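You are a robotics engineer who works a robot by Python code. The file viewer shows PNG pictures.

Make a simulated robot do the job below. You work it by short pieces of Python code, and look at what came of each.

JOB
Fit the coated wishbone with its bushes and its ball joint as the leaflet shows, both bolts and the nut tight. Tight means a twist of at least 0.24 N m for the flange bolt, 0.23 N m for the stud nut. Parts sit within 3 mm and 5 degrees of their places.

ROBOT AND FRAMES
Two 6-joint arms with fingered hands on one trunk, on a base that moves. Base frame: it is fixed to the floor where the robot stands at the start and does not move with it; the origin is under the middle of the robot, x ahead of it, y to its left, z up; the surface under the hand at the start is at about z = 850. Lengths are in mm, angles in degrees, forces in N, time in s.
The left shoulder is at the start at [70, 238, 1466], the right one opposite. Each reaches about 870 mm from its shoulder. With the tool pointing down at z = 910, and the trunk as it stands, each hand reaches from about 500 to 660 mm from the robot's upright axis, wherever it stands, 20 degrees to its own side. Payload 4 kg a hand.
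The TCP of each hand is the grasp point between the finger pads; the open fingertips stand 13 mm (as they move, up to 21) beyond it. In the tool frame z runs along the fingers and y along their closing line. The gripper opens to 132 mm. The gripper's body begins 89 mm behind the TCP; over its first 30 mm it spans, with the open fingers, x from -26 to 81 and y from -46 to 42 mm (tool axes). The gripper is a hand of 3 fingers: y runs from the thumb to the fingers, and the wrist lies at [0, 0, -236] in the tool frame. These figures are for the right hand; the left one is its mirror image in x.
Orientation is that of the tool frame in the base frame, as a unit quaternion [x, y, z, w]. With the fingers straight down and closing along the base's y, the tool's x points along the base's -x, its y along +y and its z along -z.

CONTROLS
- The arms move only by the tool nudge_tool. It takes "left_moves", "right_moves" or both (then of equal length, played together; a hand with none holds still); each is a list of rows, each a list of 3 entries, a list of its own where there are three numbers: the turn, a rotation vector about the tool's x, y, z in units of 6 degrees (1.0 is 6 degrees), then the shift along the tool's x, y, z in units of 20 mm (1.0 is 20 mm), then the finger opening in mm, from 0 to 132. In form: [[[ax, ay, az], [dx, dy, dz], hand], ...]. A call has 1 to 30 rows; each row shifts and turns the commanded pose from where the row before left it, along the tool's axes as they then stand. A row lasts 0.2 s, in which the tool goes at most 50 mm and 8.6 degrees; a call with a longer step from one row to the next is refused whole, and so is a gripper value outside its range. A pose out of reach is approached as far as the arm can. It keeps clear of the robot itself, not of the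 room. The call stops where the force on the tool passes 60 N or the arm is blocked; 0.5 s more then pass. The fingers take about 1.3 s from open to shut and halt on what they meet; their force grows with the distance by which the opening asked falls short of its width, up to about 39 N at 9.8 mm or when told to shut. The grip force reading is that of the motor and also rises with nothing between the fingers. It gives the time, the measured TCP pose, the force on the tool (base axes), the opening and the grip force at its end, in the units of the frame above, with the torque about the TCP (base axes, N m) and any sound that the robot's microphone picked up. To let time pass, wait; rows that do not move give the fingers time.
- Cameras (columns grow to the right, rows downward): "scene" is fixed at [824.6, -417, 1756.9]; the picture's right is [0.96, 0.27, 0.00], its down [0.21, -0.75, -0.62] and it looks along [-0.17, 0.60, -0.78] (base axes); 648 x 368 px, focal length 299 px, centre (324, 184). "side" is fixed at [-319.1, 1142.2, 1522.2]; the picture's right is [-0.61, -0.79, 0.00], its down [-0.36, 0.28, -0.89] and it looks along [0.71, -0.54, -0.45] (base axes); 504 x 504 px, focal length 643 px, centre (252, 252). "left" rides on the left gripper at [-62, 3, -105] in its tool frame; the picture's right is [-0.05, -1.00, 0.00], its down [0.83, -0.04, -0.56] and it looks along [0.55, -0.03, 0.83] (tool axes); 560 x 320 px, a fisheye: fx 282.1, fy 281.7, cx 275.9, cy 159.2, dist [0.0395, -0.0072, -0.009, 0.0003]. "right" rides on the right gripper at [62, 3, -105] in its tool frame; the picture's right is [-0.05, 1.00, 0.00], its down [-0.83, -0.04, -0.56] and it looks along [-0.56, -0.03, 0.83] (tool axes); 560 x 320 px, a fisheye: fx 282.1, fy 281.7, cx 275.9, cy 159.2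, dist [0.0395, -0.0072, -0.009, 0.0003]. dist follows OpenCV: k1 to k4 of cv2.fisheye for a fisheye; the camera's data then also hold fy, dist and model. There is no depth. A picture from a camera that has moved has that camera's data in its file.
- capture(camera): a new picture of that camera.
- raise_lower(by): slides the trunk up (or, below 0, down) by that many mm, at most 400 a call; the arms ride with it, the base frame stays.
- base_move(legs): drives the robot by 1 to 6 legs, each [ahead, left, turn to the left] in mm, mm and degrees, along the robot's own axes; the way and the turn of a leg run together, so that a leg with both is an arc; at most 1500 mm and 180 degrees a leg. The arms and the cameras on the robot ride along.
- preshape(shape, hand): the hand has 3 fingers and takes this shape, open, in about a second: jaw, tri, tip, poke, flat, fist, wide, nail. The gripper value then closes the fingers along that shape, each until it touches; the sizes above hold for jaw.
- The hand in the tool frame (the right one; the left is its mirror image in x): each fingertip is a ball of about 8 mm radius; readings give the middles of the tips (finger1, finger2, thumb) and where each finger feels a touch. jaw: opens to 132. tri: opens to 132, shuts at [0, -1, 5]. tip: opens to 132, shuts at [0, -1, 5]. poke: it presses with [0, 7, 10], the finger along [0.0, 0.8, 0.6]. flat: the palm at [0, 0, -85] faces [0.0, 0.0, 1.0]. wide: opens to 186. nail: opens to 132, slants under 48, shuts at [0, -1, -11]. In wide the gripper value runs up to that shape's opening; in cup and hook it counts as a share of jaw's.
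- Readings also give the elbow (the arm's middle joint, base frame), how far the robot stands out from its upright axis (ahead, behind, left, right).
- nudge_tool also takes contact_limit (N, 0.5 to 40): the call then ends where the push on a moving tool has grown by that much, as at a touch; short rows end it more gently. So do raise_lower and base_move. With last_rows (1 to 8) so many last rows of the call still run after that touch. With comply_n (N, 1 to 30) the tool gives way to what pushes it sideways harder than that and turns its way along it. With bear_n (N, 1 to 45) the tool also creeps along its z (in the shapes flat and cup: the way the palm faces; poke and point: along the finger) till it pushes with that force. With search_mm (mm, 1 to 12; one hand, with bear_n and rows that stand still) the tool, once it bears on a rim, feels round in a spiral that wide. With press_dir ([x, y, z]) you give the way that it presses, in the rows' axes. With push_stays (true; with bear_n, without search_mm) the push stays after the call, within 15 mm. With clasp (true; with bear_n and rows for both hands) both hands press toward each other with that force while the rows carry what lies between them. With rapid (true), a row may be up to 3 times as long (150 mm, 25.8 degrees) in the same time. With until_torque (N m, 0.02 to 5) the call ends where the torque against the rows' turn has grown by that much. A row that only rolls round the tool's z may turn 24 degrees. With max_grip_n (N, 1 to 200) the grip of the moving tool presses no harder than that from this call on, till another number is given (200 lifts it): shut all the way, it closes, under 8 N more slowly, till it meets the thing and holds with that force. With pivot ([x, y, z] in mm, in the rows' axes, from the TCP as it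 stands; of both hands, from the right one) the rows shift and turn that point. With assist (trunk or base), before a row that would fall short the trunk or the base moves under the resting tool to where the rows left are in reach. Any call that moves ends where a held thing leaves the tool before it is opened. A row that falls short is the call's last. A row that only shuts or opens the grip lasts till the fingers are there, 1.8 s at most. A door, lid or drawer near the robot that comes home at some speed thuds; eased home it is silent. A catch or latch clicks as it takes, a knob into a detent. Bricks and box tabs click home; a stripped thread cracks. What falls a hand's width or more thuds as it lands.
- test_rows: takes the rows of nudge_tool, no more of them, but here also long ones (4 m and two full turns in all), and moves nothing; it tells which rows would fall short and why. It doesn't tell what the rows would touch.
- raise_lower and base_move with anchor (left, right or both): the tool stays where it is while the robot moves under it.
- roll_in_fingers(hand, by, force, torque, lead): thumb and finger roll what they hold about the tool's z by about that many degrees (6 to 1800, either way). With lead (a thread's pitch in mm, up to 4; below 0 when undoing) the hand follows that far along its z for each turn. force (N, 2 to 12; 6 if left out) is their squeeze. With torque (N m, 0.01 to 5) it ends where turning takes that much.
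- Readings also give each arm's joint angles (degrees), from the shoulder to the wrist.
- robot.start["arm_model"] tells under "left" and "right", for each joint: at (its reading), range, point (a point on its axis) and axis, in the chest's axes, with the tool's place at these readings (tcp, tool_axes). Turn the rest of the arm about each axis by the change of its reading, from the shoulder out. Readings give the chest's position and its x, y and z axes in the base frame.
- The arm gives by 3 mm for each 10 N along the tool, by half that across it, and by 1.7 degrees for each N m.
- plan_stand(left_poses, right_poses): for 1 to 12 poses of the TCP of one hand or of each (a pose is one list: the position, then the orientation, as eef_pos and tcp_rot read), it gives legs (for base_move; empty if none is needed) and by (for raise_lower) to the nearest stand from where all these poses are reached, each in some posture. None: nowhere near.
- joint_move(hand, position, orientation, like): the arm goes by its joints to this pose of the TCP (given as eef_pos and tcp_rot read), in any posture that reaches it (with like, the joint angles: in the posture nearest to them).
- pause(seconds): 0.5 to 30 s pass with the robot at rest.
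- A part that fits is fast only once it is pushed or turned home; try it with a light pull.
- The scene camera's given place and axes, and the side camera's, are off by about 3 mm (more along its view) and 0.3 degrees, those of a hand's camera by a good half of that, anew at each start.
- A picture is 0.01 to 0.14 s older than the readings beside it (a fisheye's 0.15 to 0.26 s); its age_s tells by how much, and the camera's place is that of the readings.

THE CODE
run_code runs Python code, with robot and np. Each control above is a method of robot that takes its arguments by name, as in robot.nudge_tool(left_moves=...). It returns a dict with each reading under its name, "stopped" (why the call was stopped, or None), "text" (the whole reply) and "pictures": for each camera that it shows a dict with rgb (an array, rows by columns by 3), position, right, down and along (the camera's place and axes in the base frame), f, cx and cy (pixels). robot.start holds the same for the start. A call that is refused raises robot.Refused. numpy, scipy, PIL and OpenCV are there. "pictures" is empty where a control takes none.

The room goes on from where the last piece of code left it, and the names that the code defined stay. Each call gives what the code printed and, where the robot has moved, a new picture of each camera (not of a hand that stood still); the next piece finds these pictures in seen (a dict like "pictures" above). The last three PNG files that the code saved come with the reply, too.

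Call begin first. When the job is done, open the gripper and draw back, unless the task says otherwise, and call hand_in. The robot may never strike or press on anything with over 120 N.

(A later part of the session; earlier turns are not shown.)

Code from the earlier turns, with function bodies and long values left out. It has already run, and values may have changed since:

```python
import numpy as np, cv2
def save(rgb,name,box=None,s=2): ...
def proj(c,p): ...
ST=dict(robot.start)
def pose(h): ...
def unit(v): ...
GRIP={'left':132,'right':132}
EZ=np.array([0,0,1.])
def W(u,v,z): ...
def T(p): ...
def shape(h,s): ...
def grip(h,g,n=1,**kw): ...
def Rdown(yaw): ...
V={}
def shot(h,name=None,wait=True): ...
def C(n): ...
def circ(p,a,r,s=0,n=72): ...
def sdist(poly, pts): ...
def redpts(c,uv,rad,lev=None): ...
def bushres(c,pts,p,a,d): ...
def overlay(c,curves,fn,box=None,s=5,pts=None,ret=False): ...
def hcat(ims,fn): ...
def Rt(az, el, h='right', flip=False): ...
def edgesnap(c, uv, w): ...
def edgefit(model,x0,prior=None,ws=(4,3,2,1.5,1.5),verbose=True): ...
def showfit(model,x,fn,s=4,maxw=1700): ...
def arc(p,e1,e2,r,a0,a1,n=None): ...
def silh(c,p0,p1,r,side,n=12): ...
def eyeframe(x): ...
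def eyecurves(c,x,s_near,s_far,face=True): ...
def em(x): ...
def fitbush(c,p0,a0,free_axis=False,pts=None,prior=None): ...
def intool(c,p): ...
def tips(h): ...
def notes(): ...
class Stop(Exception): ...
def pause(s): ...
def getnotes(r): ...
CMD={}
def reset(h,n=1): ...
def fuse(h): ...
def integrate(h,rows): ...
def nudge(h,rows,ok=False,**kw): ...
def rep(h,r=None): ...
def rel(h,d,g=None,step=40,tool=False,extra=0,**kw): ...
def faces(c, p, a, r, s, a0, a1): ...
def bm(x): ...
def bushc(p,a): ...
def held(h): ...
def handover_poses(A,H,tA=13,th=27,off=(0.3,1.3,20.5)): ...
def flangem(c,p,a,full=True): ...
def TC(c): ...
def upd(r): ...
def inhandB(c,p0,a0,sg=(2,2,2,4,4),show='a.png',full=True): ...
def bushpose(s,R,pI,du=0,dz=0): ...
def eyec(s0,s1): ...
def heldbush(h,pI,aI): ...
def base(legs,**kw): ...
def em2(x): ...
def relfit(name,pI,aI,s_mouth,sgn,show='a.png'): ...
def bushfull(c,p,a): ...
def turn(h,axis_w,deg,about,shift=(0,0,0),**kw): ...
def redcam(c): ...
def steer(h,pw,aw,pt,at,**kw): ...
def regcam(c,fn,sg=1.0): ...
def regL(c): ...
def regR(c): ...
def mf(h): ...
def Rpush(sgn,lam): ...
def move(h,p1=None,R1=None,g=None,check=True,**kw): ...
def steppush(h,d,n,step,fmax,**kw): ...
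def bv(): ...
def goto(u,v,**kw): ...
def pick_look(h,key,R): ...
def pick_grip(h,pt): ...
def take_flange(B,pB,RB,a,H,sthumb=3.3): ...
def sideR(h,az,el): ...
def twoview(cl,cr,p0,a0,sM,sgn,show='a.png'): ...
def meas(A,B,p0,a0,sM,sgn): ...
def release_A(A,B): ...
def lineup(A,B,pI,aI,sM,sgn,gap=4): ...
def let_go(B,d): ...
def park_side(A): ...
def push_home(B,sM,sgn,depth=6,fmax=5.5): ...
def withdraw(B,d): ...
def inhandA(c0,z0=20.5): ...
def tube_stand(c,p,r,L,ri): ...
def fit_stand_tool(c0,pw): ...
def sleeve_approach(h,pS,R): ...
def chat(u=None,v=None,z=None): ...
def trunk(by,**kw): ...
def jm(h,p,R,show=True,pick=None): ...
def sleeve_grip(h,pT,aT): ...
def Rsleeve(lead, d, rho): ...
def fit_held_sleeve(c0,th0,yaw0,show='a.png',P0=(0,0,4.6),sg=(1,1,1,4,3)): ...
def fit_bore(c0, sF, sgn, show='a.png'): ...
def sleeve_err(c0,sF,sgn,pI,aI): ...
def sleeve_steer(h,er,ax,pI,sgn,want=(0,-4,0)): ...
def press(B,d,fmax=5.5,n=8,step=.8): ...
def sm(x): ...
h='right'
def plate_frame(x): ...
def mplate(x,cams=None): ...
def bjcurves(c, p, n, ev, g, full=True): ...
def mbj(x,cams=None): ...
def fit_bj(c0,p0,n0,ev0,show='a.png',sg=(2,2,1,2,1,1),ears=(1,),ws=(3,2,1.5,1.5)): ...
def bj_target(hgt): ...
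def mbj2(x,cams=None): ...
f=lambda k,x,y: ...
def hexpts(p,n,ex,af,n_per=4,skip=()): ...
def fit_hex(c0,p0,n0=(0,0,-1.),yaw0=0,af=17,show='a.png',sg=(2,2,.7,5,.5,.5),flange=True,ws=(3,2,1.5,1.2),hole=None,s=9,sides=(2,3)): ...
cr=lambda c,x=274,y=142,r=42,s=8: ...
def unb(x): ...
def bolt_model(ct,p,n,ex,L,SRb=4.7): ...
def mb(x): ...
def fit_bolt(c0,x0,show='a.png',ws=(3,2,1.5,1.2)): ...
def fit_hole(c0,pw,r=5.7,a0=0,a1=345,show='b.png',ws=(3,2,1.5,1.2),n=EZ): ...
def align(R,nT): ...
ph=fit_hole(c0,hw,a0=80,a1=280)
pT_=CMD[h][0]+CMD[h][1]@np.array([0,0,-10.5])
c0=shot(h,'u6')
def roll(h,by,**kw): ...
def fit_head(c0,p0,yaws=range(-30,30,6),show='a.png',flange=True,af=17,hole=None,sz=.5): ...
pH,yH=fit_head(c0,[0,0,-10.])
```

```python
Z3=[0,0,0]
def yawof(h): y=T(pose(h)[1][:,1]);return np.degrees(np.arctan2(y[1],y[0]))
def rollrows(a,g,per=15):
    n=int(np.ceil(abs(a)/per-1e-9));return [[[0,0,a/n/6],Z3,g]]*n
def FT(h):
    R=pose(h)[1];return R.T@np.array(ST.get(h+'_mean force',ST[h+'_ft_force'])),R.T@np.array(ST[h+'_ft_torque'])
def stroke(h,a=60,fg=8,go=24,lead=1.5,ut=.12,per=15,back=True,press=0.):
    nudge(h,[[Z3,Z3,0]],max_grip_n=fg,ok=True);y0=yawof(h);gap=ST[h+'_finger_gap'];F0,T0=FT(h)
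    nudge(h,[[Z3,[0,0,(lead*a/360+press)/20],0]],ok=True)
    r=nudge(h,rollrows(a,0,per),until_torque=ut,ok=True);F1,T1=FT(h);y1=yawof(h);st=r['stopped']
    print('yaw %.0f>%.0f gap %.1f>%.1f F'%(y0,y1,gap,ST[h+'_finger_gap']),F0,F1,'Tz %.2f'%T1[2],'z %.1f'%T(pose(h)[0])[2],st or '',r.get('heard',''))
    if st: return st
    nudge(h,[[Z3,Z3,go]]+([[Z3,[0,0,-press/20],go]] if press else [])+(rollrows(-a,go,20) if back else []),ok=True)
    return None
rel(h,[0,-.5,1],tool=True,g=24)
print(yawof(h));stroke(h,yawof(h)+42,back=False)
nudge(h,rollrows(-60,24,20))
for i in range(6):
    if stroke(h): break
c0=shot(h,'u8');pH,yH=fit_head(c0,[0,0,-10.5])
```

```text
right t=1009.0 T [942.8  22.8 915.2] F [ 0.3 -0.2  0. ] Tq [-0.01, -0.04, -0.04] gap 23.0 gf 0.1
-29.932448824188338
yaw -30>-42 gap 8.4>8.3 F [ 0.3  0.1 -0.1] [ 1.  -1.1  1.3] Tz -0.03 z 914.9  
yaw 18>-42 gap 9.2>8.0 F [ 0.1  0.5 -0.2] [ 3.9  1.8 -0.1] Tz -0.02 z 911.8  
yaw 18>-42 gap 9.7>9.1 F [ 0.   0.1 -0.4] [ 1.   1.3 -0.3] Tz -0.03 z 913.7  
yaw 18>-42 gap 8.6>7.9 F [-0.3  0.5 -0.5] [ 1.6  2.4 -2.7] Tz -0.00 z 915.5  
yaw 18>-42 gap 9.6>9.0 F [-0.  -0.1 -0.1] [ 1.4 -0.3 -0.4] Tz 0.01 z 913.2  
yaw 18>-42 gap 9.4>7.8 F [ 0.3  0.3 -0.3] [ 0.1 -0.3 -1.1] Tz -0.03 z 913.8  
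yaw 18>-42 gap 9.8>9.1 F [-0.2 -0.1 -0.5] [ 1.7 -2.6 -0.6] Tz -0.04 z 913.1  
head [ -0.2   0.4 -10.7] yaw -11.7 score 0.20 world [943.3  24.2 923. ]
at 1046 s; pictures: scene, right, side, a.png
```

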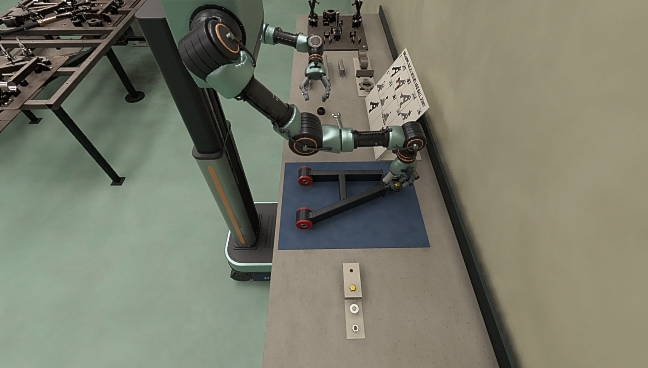

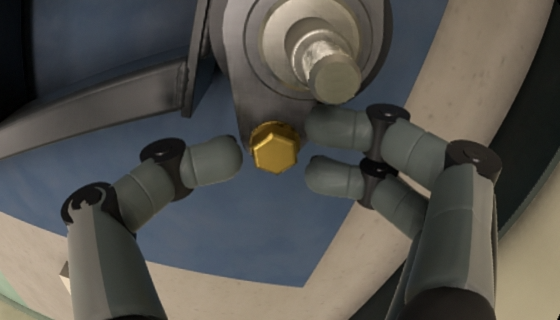

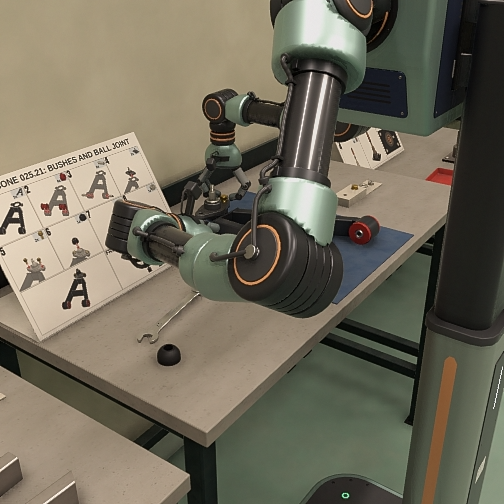

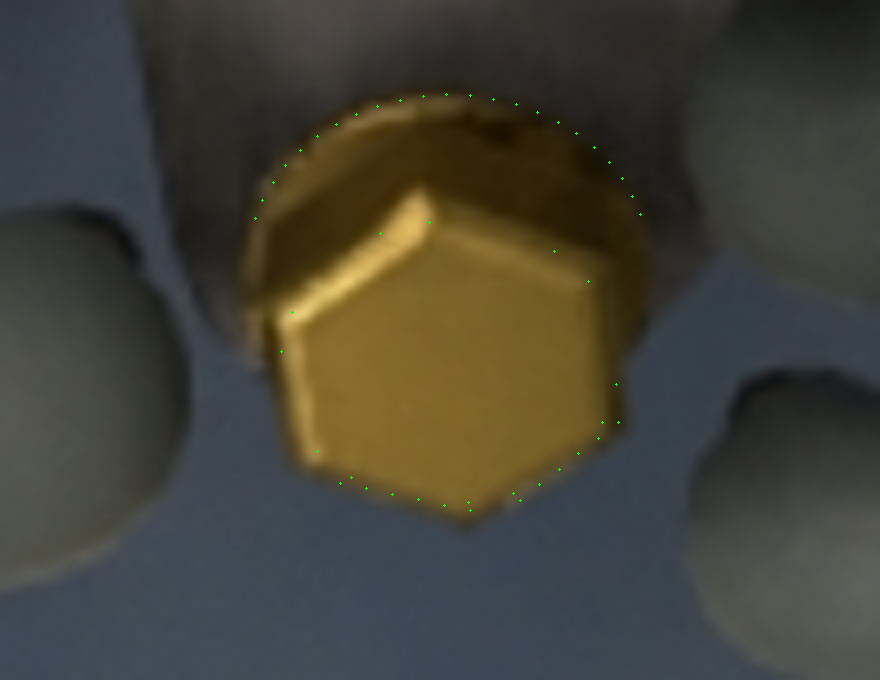

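```python
for i in range(12):
    if stroke(h): break
c0=shot(h,'u9');pH,yH=fit_head(c0,[0,0,-10.5],yaws=[-3],show=None)
hcat([cr(V['u8'],274,120,r=60,s=6),cr(c0,274,120,r=60,s=6)],'a.png')
```

```text
yaw 18>-42 gap 8.8>8.7 F [ 0.7  0.  -0.2] [-1.7  1.4 -0.4] Tz -0.04 z 913.0  
yaw 18>-42 gap 7.4>7.2 F [ 0.3  0.7 -0.3] [5.7 2.  0.6] Tz -0.01 z 911.9  
yaw 18>-42 gap 8.9>7.0 F [-0.1  0.5 -0.1] [ 1.2  1.8 -1. ] Tz -0.03 z 913.5  
yaw 18>-42 gap 11.5>9.3 F [0.3 0.2 0.3] [ 0.8 -2.1 -0.5] Tz -0.01 z 912.3  
yaw 18>-42 gap 10.3>7.7 F [-0.   0.8 -0.6] [ 1.   0.3 -0.8] Tz 0.02 z 912.4  
yaw 18>-42 gap 9.4>8.5 F [ 0.4 -0.  -0.3] [ 1.9 -0.8  0.6] Tz -0.03 z 911.7  
yaw 18>-42 gap 9.4>8.1 F [ 0.4  0.4 -0.1] [ 0.7 -1.1  0.2] Tz -0.01 z 912.0  
yaw 18>-42 gap 8.6>7.9 F [ 0.   0.7 -0. ] [ 0.7 -1.2 -0.2] Tz -0.05 z 912.2  
yaw 18>-42 gap 11.1>11.0 F [-0.2  0.6 -0.3] [ 1.4 -0.5 -0.4] Tz -0.02 z 912.9  
yaw 18>-42 gap 9.5>8.4 F [-0.   0.4 -0.3] [ 2.6 -1.3 -0.4] Tz -0.03 z 911.0  
yaw 18>-42 gap 9.2>6.9 F [ 0.1  0.5 -0.2] [-0.3  1.8 -0. ] Tz 0.01 z 910.1  
yaw 18>-42 gap 9.6>8.3 F [0.2 0.7 0. ] [ 0.5  0.2 -0.8] Tz -0.03 z 910.4  
head [ -0.4   1.2 -10.1] yaw -5.8 score 0.21 world [942.8  23.3 921.5]
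at 1111 s; pictures: scene, side, a.png
```

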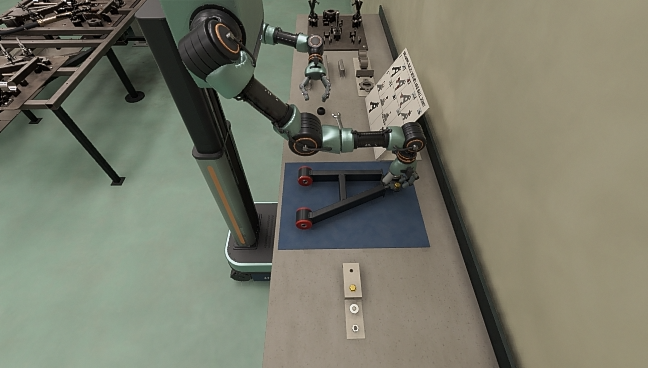

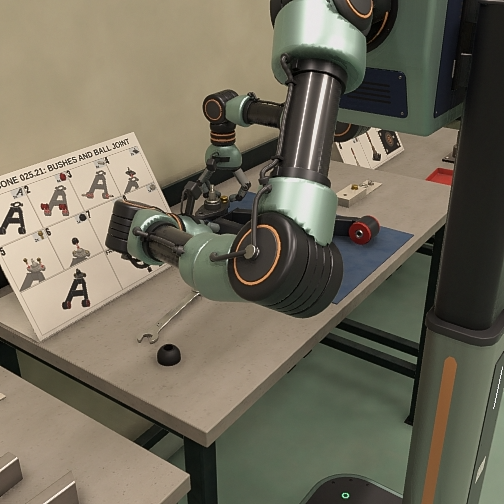

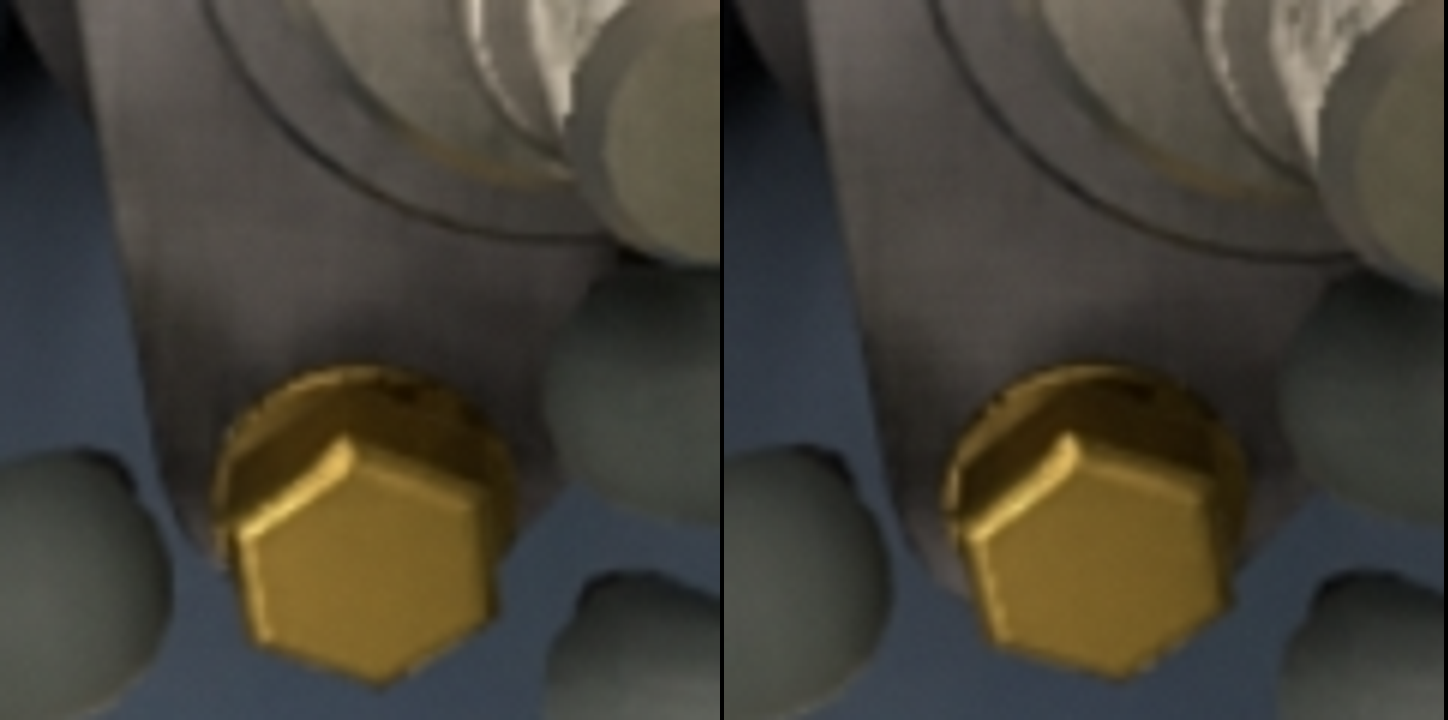

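```python
for i in range(16):
    st=stroke(h,per=12,ut=.1)
    if st: break
tips(h);print(FT(h))
c0=shot(h,'u10');hcat([cr(V['u9'],274,120,r=60,s=6),cr(c0,274,120,r=60,s=6)],'a.png')
```

```text
yaw 18>-42 gap 11.4>10.9 F [-0.2  0.3 -0.3] [ 0.6  0.8 -1.9] Tz -0.04 z 911.4  
yaw 18>-42 gap 10.8>8.2 F [ 0.1  0.3 -0.1] [ 1.3 -1.9 -0.2] Tz -0.03 z 910.8  
yaw 18>-42 gap 12.6>12.7 F [ 0.2  0.7 -0.1] [ 1.2 -1.2  0.8] Tz -0.03 z 909.8  
yaw 18>-42 gap 12.0>11.5 F [-0.1  0.7 -0.3] [1.6 0.7 0.4] Tz -0.02 z 909.8  
yaw 18>-42 gap 11.4>10.8 F [-0.   0.4  0.1] [1.2 0.7 0.2] Tz -0.01 z 909.3  
yaw 17>-43 gap 11.7>11.6 F [ 0.1  0.6 -0.2] [ 2.5  0.2 -0.4] Tz -0.04 z 910.6  
yaw 18>-42 gap 12.5>11.2 F [-0.   0.4 -0.1] [ 0.1 -0.  -0. ] Tz -0.03 z 910.6  
yaw 18>-42 gap 9.7>9.1 F [-0.1  0.6 -0.5] [ 2.4  2.2 -0.6] Tz -0.04 z 910.1  
yaw 18>-42 gap 12.6>11.8 F [ 0.1  0.4 -0.2] [ 1.3 -0.2  0.4] Tz -0.01 z 909.6  
yaw 18>-42 gap 12.5>11.3 F [ 0.4  0.2 -0.2] [ 1.6  0.1 -1. ] Tz -0.01 z 910.0  
yaw 18>-43 gap 11.6>10.3 F [ 0.1  0.8 -0.3] [ 1.3  3.2 -0.1] Tz -0.03 z 908.8  
yaw 18>-42 gap 11.3>11.4 F [-0.1  0.5 -0. ] [5.2 1.8 0.4] Tz -0.10 z 909.7  
yaw 18>-42 gap 11.3>9.5 F [-0.1  0.2 -0.4] [ 3.3 -1.6 -1.9] Tz -0.07 z 910.1  
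yaw 18>-43 gap 12.4>10.0 F [-0.2  0.3  0. ] [ 5.3  1.  -0. ] Tz -0.03 z 908.7  
yaw 18>-42 gap 12.1>9.6 F [-0.1  0.9 -0.1] [ 3.1 -0.  -2.3] Tz -0.07 z 907.9  
yaw 17>-42 gap 24.0>11.9 F [-10.1   6.8   0.1] [-2.  -2.  -0.7] Tz -0.02 z 908.4  
   tips [[12.1, 20.0, -11.2], [-11.8, 20.4, -11.4], [-0.5, -20.7, -11.7]] touch [[12.1, 17.0, -3.3], None, None] gap 23.5 gf 0.0
(array([ 0.4, -0.3, -0.9]), array([-0.,  0., -0.]))
at 1202 s; pictures: scene, right, side, a.png
```

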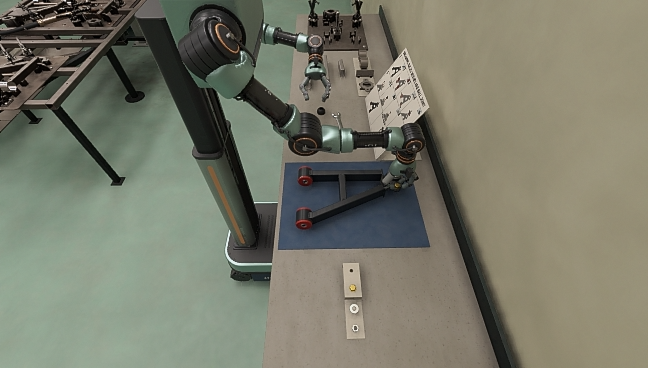

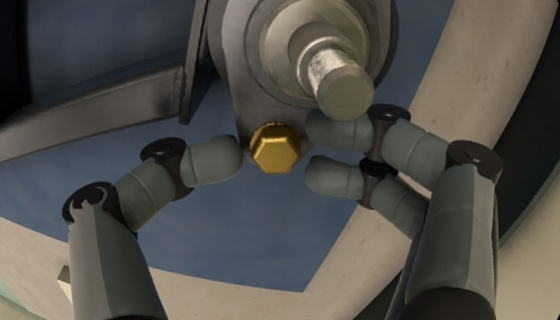

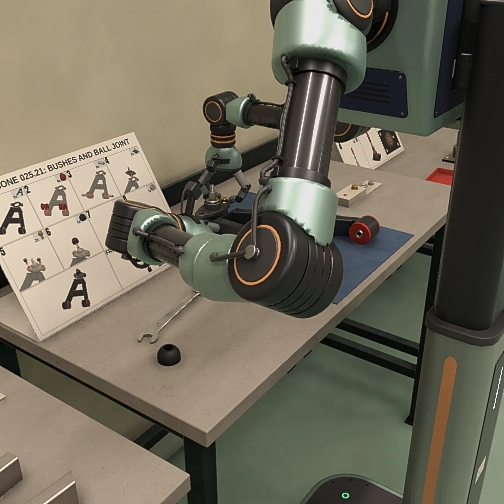

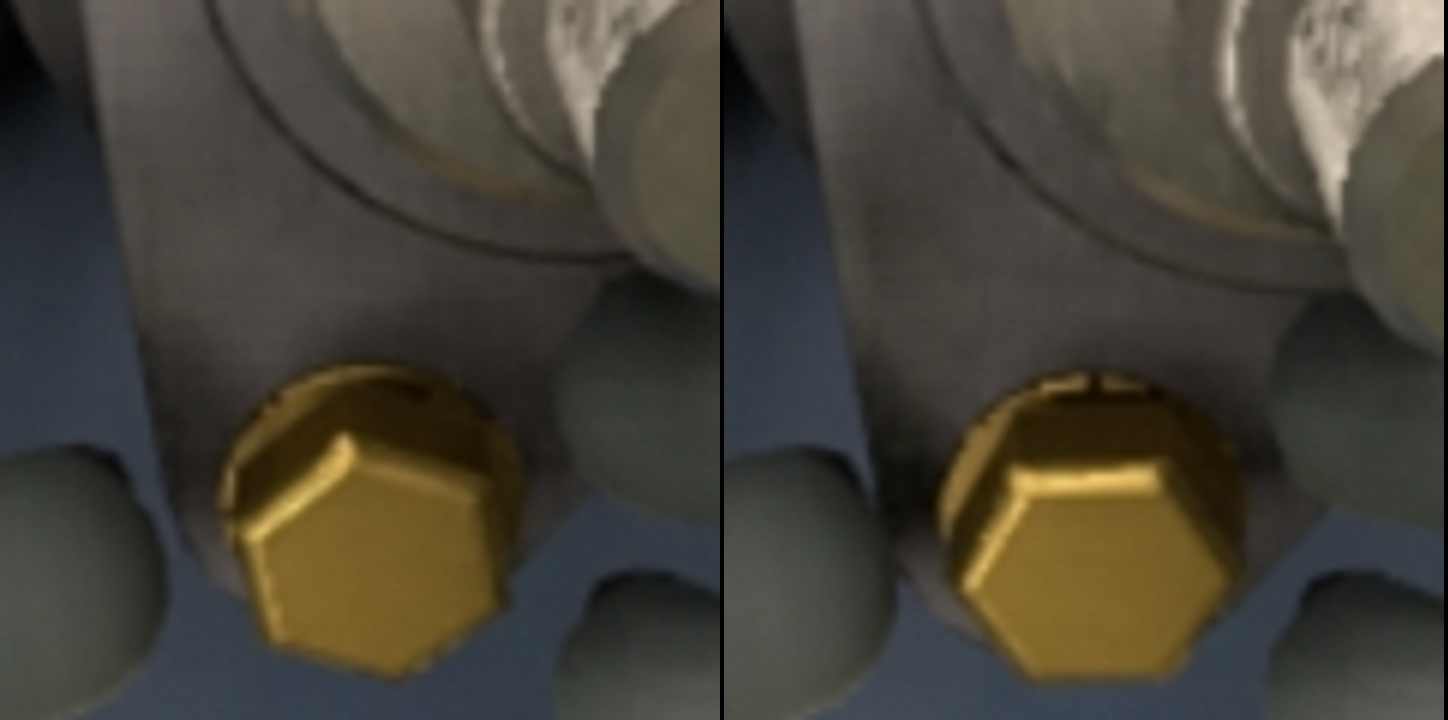

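```python
print(T(CMD[h][0]),T(pose(h)[0]))
rel(h,[0,0,40],step=10,g=28)
move(h,None,Rdown(-10),astep=8);shape(h,'tip');grip(h,26,n=1)
rel(h,[0,0,-14],step=7);tips(h)
c0=shot(h,'u11');p0=c0['tR'].T@(W(942,23.6,919.6)-c0['tp']);print(p0);pH,yH=fit_head(c0,p0,yaws=[-4,0,4])
```

```text
[941.6  24.1 908.2] [941.6  24.1 907.7]
right t=1203.2 T [941.3  25.8 948.8] F [ 0.1  0.2 -0.6] Tq [0.02, -0.02, -0.02] gap 26.3 gf 0.0
right t=1204.4 T [940.9  24.  947.5] err [-0.7 -0.4 -0.8] ang 0.3 F [ 0.7 -0.1  0.7] gap 26.3 gf 0.1
right t=1208.6 T [941.8  23.9 934. ] F [ 0.4 -1.3  1. ] Tq [-0.0, 0.03, 0.02] gap 27.4 gf 0.0
   tips [[12.1, 20.6, 5.2], [-12.2, 20.3, 4.8], [-0.5, -22.5, 3.8]] touch None gap 27.4 gf 0.0
[-0.2  0.3 14.4]
head [ 1.1  0.6 14.7] yaw -9.3 score 0.51 world [942.6  24.9 919.3]
at 1209 s; pictures: scene, right, side, a.png
```

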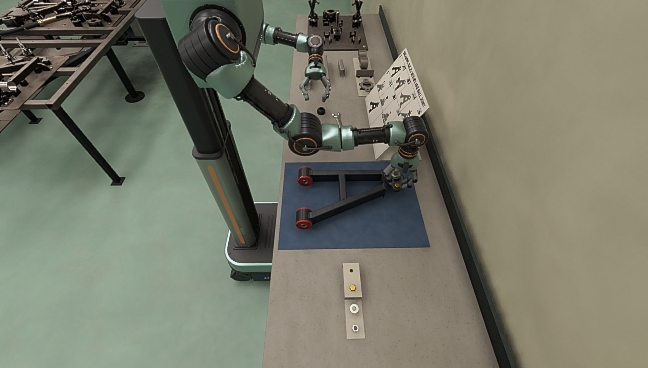

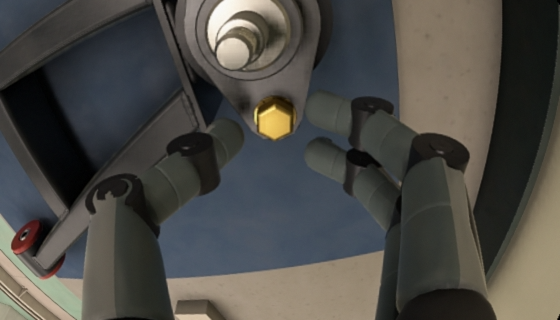

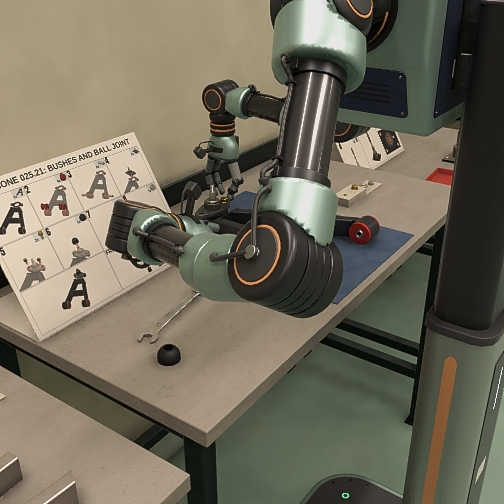

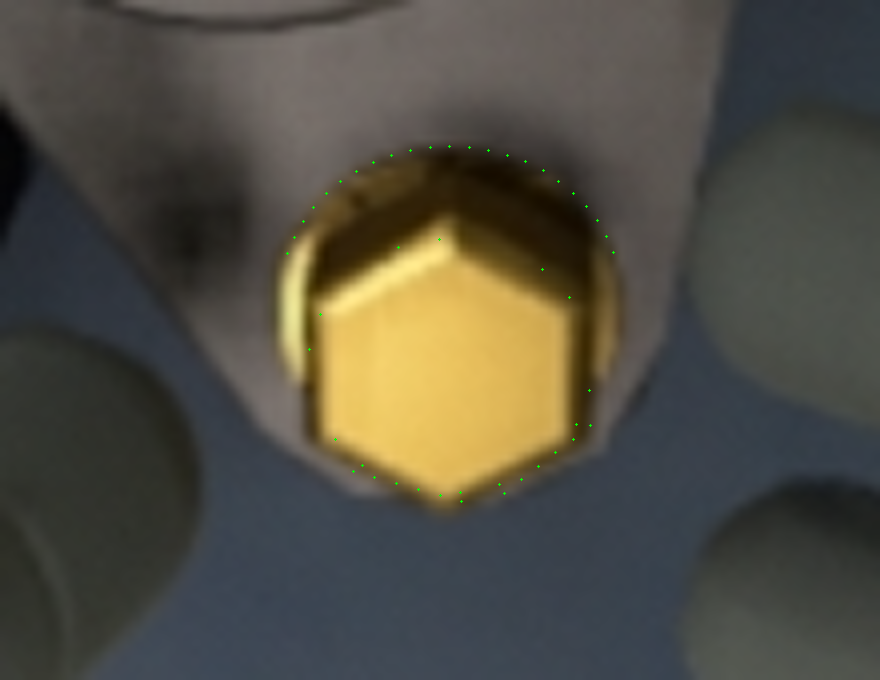

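```python
rel(h,[.6,-.3,4],tool=True,g=20)
steppush(h,-EZ,10,.8,1.0)
rel(h,[0,0,.7])
def tq(h,n=4):
    out=[]
    for i in range(n):
        nudge(h,[[Z3,Z3,GRIP[h]]]*2,ok=True);out.append(np.r_[FT(h)])
    out=np.array(out);return out[:,:3].mean(0),out[:,5].mean(),out[:,5].std()
print(tq(h,6))
grip(h,0,max_grip_n=10,n=2);tips(h);print(FT(h)[0])
grip(h,0,max_grip_n=30,n=2);tips(h);print(tq(h))
```

```text
right t=1209.8 T [940.7  25.9 930.4] F [-0.1  0.9  0.3] Tq [0.0, -0.05, -0.01] gap 24.5 gf 2.1
  [941.7  24.6 928. ] [-0.1 -0.1 -0.2] 18.6 None
  [941.5  24.9 928.1] [ 0.1 -0.1  0.2] 19.4 None
  [941.4  24.7 928. ] [-0.2  0.1  0.1] 19.4 None
  [941.1  26.4 927. ] [-0.  -0.  -0.1] 19.4 None
  [941.9  24.4 926. ] [ 0.5 -0.2 -0. ] 19.4 None
  [942.3  25.2 924.5] [0.  0.3 0.9] 20.1 None
  [942.4  25.  925. ] [0.3 0.2 0.9] 19.5 [[14.9, 17.6, 15.0], None, None]
  [942.6  25.3 924.4] [-0.2 -0.8  2. ] 20.1 [[14.5, 16.7, 14.4], None, None]
right t=1217.7 T [942.3  25.5 924.1] F [-0.8 -0.2  2.6] Tq [-0.01, 0.0, -0.02] gap 20.6 gf 0.0
(array([-0.7, -0.2, -2.8]), np.float64(0.019976439447781446), np.float64(0.015301383642652466))
   tips [[12.5, 10.1, 5.6], [-11.0, 12.9, 5.9], [0.2, -17.7, 3.8]] touch [[6.0, 5.8, 5.1], [-6.9, 11.4, 13.3], [5.1, -20.1, 14.1]] gap 13.0 gf 5.5
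[-0.5 -0.1 -2.8]
   tips [[12.0, 8.8, 4.0], [-11.0, 12.9, 5.9], [-0.3, -14.7, 2.8]] touch [[6.9, 5.9, 9.9], [-6.5, 10.9, 12.8], [-0.7, -9.5, 4.7]] gap 11.4 gf 12.0
(array([-0.1,  1. , -1.9]), np.float64(0.03249602675574389), np.float64(0.02042347330818866))
at 1226 s; pictures: scene, right, side
```

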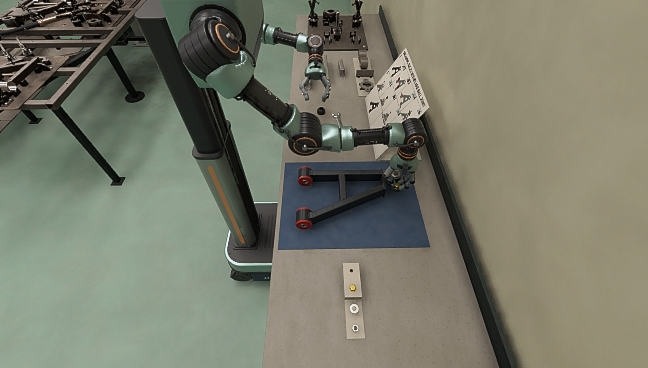

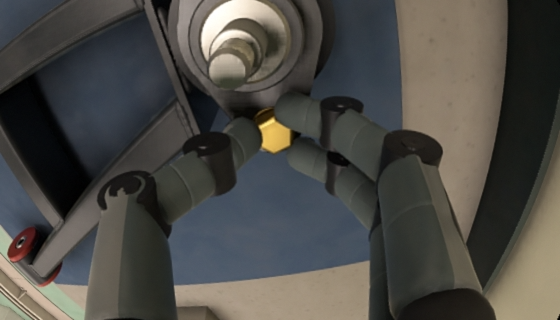

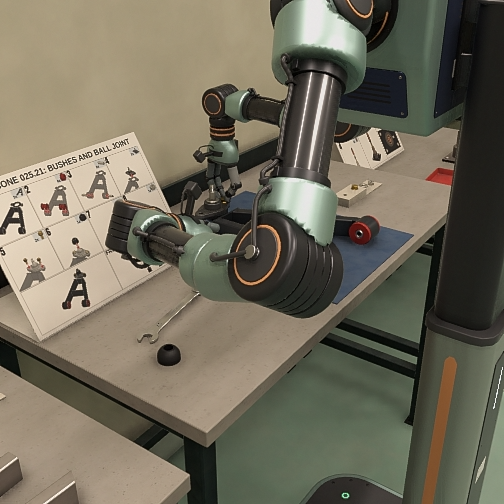

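```python
grip(h,21,n=1,ok=True);rel(h,[0,0,4],ok=True);tips(h);rel(h,[0,0,-1.7],extra=2);print(T(CMD[h][0]),FT(h)[0])
grip(h,0,max_grip_n=10,n=2);tips(h);print(FT(h)[0])
grip(h,0,max_grip_n=35,n=2);tips(h);print(tq(h));tips(h)
```

```text
right t=1228.2 T [940.7  24.2 927.2] F [ 0.7 -0.4 -0.3] Tq [0.0, -0.03, -0.02] gap 20.6 gf 0.1
   tips [[11.8, 18.4, 5.4], [-12.5, 19.2, 5.7], [-0.3, -18.0, 4.1]] touch None gap 20.6 gf 0.1
right t=1228.9 T [942.   23.9 926.8] F [ 0.2 -0.1 -0.5] Tq [-0.03, -0.05, -0.01] gap 20.5 gf 0.0
[941.5  25.  926.7] [ 0.4 -0.1 -0.3]
   tips [[11.9, 10.2, 4.4], [-12.4, 10.0, 5.1], [-0.2, -13.6, 3.9]] touch [[7.1, 6.6, 6.4], [-4.7, 7.8, 6.3], [0.3, -7.4, 5.6]] gap 8.2 gf 10.3
[-0.  -0.2 -0.4]
   tips [[12.4, 6.4, 4.8], [-12.0, 7.0, 3.5], [0.3, -7.1, 1.0]] touch [[7.6, 5.3, 11.6], [-7.5, 5.2, 11.7], [-3.3, -7.9, 10.1]] gap 5.7 gf 35.3
(array([-1.3, -0.9, -5.6]), np.float64(0.0674990052377482), np.float64(0.022785327691456754))
   tips [[12.4, 6.4, 4.8], [-12.0, 7.0, 3.5], [0.3, -7.1, 1.0]] touch [[6.9, 5.2, 11.8], [-8.0, 4.8, 12.5], [-2.6, -8.1, 11.1]] gap 5.8 gf 34.9
at 1233 s; pictures: scene, right, side
```

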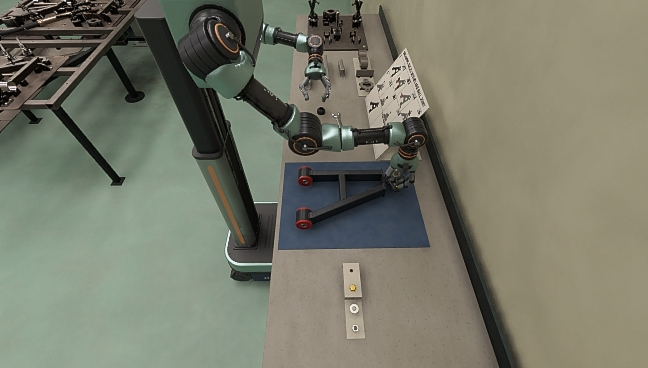

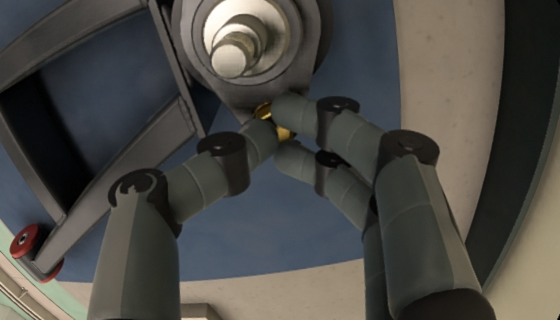

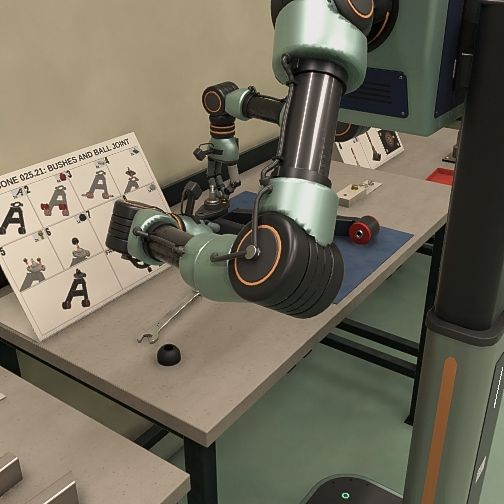

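```python
TZ0=.01
def tighten(h,target,step=2,nmax=14,n=3):
    for i in range(nmax):
        r=nudge(h,[[[0,0,step/6],Z3,0]],ok=True);F,tz,sd=tq(h,n)
        print('yaw %.1f'%yawof(h),'F',F,'twist %.3f +-%.3f'%(TZ0-tz,sd),'gap',ST[h+'_finger_gap'],'gf',ST[h+'_grip_force'],ST.get(h+'_touch'),r.get('heard',''))
        if TZ0-tz>target or np.hypot(*F[:2])>9 or r['stopped']: break
tighten(h,.33)
```

```text
yaw -11.9 F [-1.6 -1.6 -5.9] twist 0.043 +-0.021 gap 5.8 gf 34.6 [[7.2, 5.0, 12.4], [-7.4, 5.3, 12.8], [-3.1, -8.0, 10.3]] 
yaw -13.5 F [-1.5 -0.5 -7.1] twist 0.127 +-0.012 gap 6.2 gf 35.3 [[6.9, 5.6, 12.8], [-6.5, 4.9, 12.3], [-1.0, -7.9, 11.2]] 
yaw -15.7 F [-1.5 -0.  -5. ] twist 0.153 +-0.009 gap 5.8 gf 35.2 [[7.2, 4.9, 11.8], [-7.3, 5.5, 11.7], [-0.2, -8.1, 10.9]] 
yaw -17.3 F [-2.4 -1.7 -7.7] twist 0.183 +-0.012 gap 5.8 gf 35.4 [[6.6, 5.1, 12.4], [-6.6, 4.8, 11.4], [-0.4, -7.5, 10.3]] 
yaw -19.6 F [-1.9 -0.1 -7.1] twist 0.177 +-0.009 gap 5.8 gf 35.2 [[6.8, 5.0, 12.2], [-6.7, 4.8, 11.5], [0.2, -7.1, 11.1]] 
yaw -21.6 F [-2.3 -1.2 -7.6] twist 0.193 +-0.009 gap 5.8 gf 35.2 [[6.7, 4.8, 11.9], [-6.7, 5.5, 11.7], [1.3, -8.2, 10.7]] 
yaw -23.6 F [-1.5 -0.1 -7.1] twist 0.203 +-0.029 gap 5.8 gf 35.3 [[7.5, 4.3, 12.2], [-7.2, 5.2, 12.0], [0.3, -8.4, 10.9]] 
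yaw -25.5 F [-2.6 -1.6 -7.5] twist 0.200 +-0.008 gap 5.8 gf 35.0 [[7.0, 4.8, 12.4], [-6.8, 5.9, 11.5], [1.3, -7.9, 10.5]] 
yaw -27.6 F [-2.6 -1.3 -7.5] twist 0.207 +-0.021 gap 5.8 gf 35.2 [[6.4, 4.4, 12.0], [-7.4, 5.7, 12.3], [1.1, -7.8, 11.1]] 
yaw -29.5 F [-1.8  0.1 -6.9] twist 0.217 +-0.012 gap 5.8 gf 35.2 [[7.2, 5.8, 11.7], [-6.3, 4.6, 12.0], [0.8, -8.1, 11.5]] 
yaw -31.4 F [-1.7  0.4 -6.8] twist 0.247 +-0.009 gap 5.8 gf 35.1 [[7.1, 4.9, 11.6], [-6.9, 5.0, 12.2], [2.5, -7.4, 10.5]] 
yaw -33.5 F [-0.2  0.2 -5. ] twist 0.253 +-0.012 gap 5.8 gf 35.4 [[7.1, 4.3, 12.0], [-7.5, 4.5, 12.4], [2.0, -8.4, 11.4]] 
yaw -35.5 F [-1.4  0.8 -5.3] twist 0.267 +-0.009 gap 5.8 gf 35.2 [[6.7, 4.6, 11.9], [-7.0, 4.4, 11.9], [1.8, -7.9, 10.9]] 
yaw -37.5 F [-1.4  0.5 -7.3] twist 0.300 +-0.024 gap 6.2 gf 35.0 [[7.9, 5.3, 12.4], [-6.8, 5.6, 12.4], [2.5, -8.2, 10.9]]
at 1261 s; pictures: scene, right, side
```

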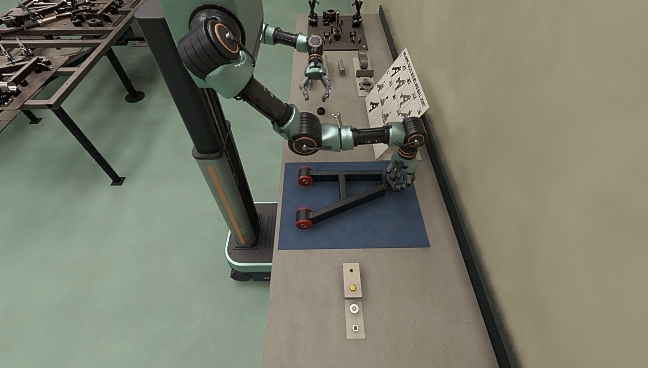

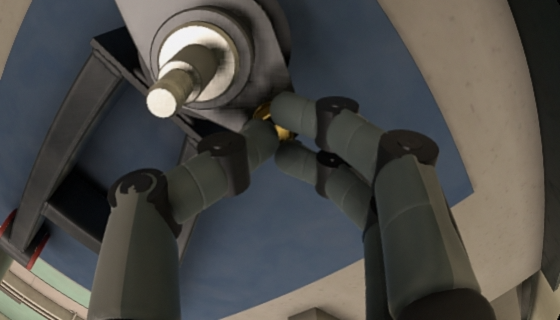

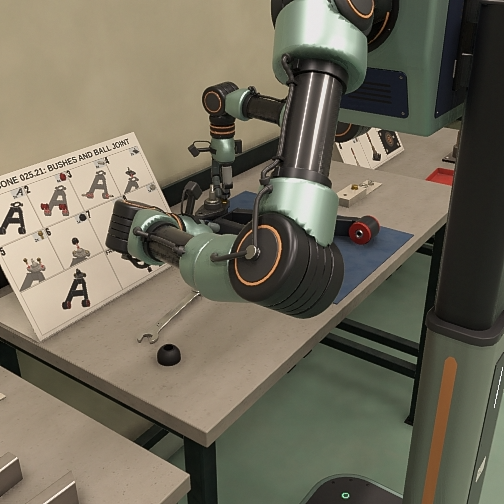

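```python
tighten(h,.35,nmax=5,n=4)
nudge(h,rollrows(-3,0,3)+[[Z3,Z3,0]],ok=True)
grip(h,0,max_grip_n=8,n=1,ok=True);grip(h,26,n=1,ok=True);rel(h,[0,0,10],step=5,ok=True);print('zero',tq(h,8))
c0=shot(h,'u12');save(c0['rgb'],'a.png',box=(210,60,340,170),s=7)
```

```text
yaw -39.5 F [-2.  -0.3 -5.5] twist 0.303 +-0.013 gap 6.2 gf 35.2 [[7.7, 5.2, 11.9], [-6.4, 4.9, 12.9], [3.0, -7.9, 11.8]] 
yaw -41.4 F [-2.3 -0.5 -5.8] twist 0.312 +-0.013 gap 6.2 gf 35.2 [[6.3, 4.5, 11.4], [-6.9, 4.4, 12.6], [3.5, -8.3, 10.7]] 
yaw -43.4 F [-1.5  0.5 -7.2] twist 0.300 +-0.016 gap 6.2 gf 35.0 [[6.3, 4.3, 12.0], [-7.4, 5.9, 12.1], [3.1, -7.8, 11.1]] 
yaw -45.5 F [-1.6  0.6 -7. ] twist 0.307 +-0.026 gap 6.2 gf 34.7 [[7.4, 5.1, 11.0], [-6.5, 6.2, 13.0], [2.8, -8.0, 11.0]] 
yaw -47.4 F [-0.6 -0.4 -6.8] twist 0.325 +-0.021 gap 6.2 gf 35.2 [[6.3, 4.8, 13.6], [-6.7, 6.4, 12.6], [2.6, -8.1, 10.9]] 
right t=1276.6 T [942.   25.9 938.5] F [-0.9  0.2  0.6] Tq [-0.01, 0.0, 0.0] gap 26.1 gf 0.1
zero (array([-0.1, -0.1,  0.1]), np.float64(-0.016257667606626017), np.float64(0.01933288870359013))
at 1281 s; pictures: scene, right, side, a.png
```

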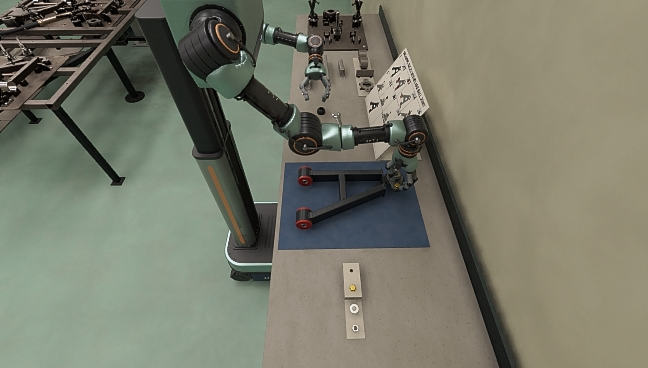

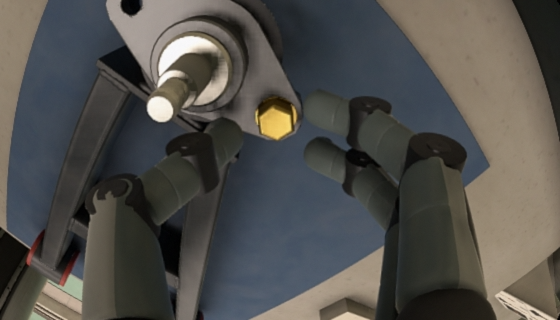

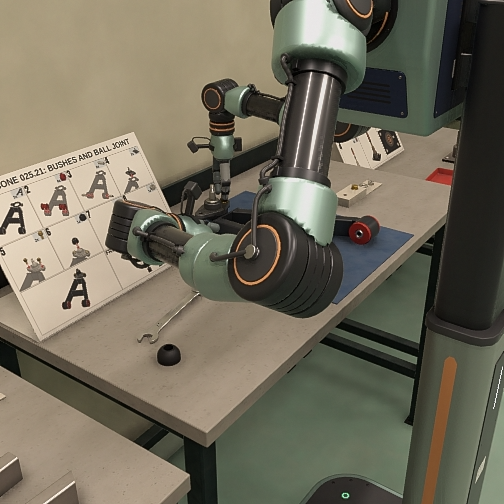

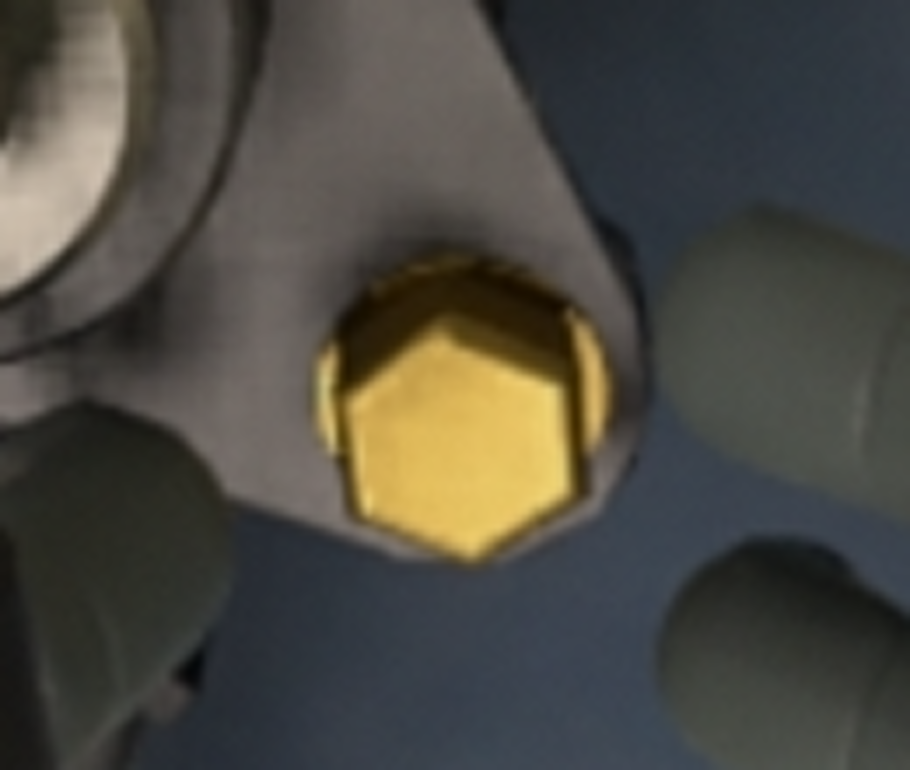

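```python
rel(h,[0,-10,25],step=10);move(h,W(941,10,992),Rdown(0),g=100,step=15,astep=8);move(h,W(939,80,992),Rdown(0),step=20)
c0=shot(h,'u13');save(c0['rgb'],'a.png',box=(230,0,320,70),s=12)
ph=fit_hole(c0,W(941.9,114.5,910.4),show=None);HW2=c0['tp']+c0['tR']@ph;print(T(HW2))
```

```text
right t=1282.0 T [941.2  14.5 961.5] F [ 0.7  0.5 -0.1] Tq [0.01, -0.01, -0.01] gap 26.1 gf 0.1
right t=1283.5 T [941.4   9.8 990.4] err [ 0.4 -0.2 -1.6] ang 0.2 F [ 0.4 -0.3  0. ] gap 99.7 gf 0.0
Traceback (most recent call last):
  File "code186", line 1, in <module>
    rel(h,[0,-10,25],step=10);move(h,W(941,10,992),Rdown(0),g=100,step=15,astep=8);move(h,W(939,80,992),Rdown(0),step=20)
                                                                                   ~~~~^^^^^^^^^^^^^^^^^^^^^^^^^^^^^^^^^^
  File "code61", line 10, in move
    if e>2: raise Stop('plan fails %s %s %s'%(e,m,q))
            ^^^^^^^^^^^^^^^^^^^^^^^^^^^^^^^^^^^^^^^^^
Stop: plan fails 26.8 0.0 [  32.9   -9.     0.    70.3   -9.8 -103.6    3.7]
at 1284 s; pictures: scene, right, side
```

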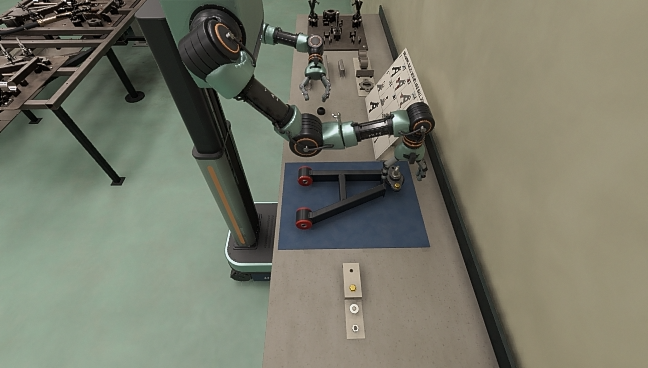

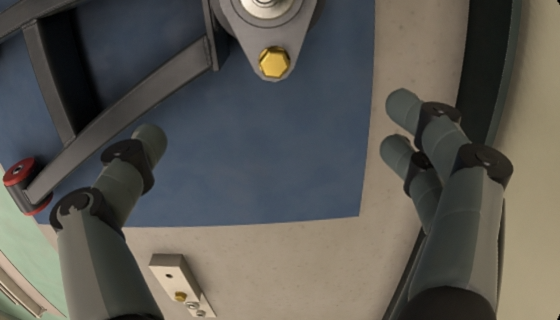

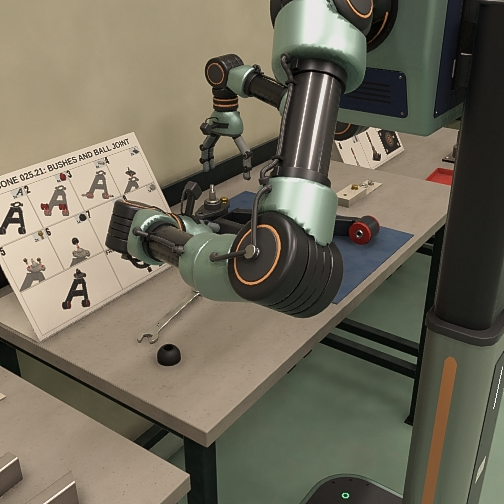

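```python
goto(362,300);print(T(pose(h)[0]));move(h,W(939,80,992),Rdown(0),step=20)
c0=shot(h,'u13');save(c0['rgb'],'a.png',box=(230,0,320,70),s=12)
ph=fit_hole(c0,W(941.9,114.5,910.4),show=None);HW2=c0['tp']+c0['tR']@ph;print(T(HW2))
```

```text
base [359.7 306.3] 17.5 chest z 1430.4
[941.7  91.9 990.9]
right t=1285.7 T [938.8  77.9 992.2] err [-0.2 -2.1  0.2] ang 0.3 F [-0.   0.5  1.1] gap 99.7 gf 0.1
fit [1.61, -0.45] rms 0.25 n 59
[942.3 116.1 910.4]
at 1286 s; pictures: scene, right, left, side, a.png
```

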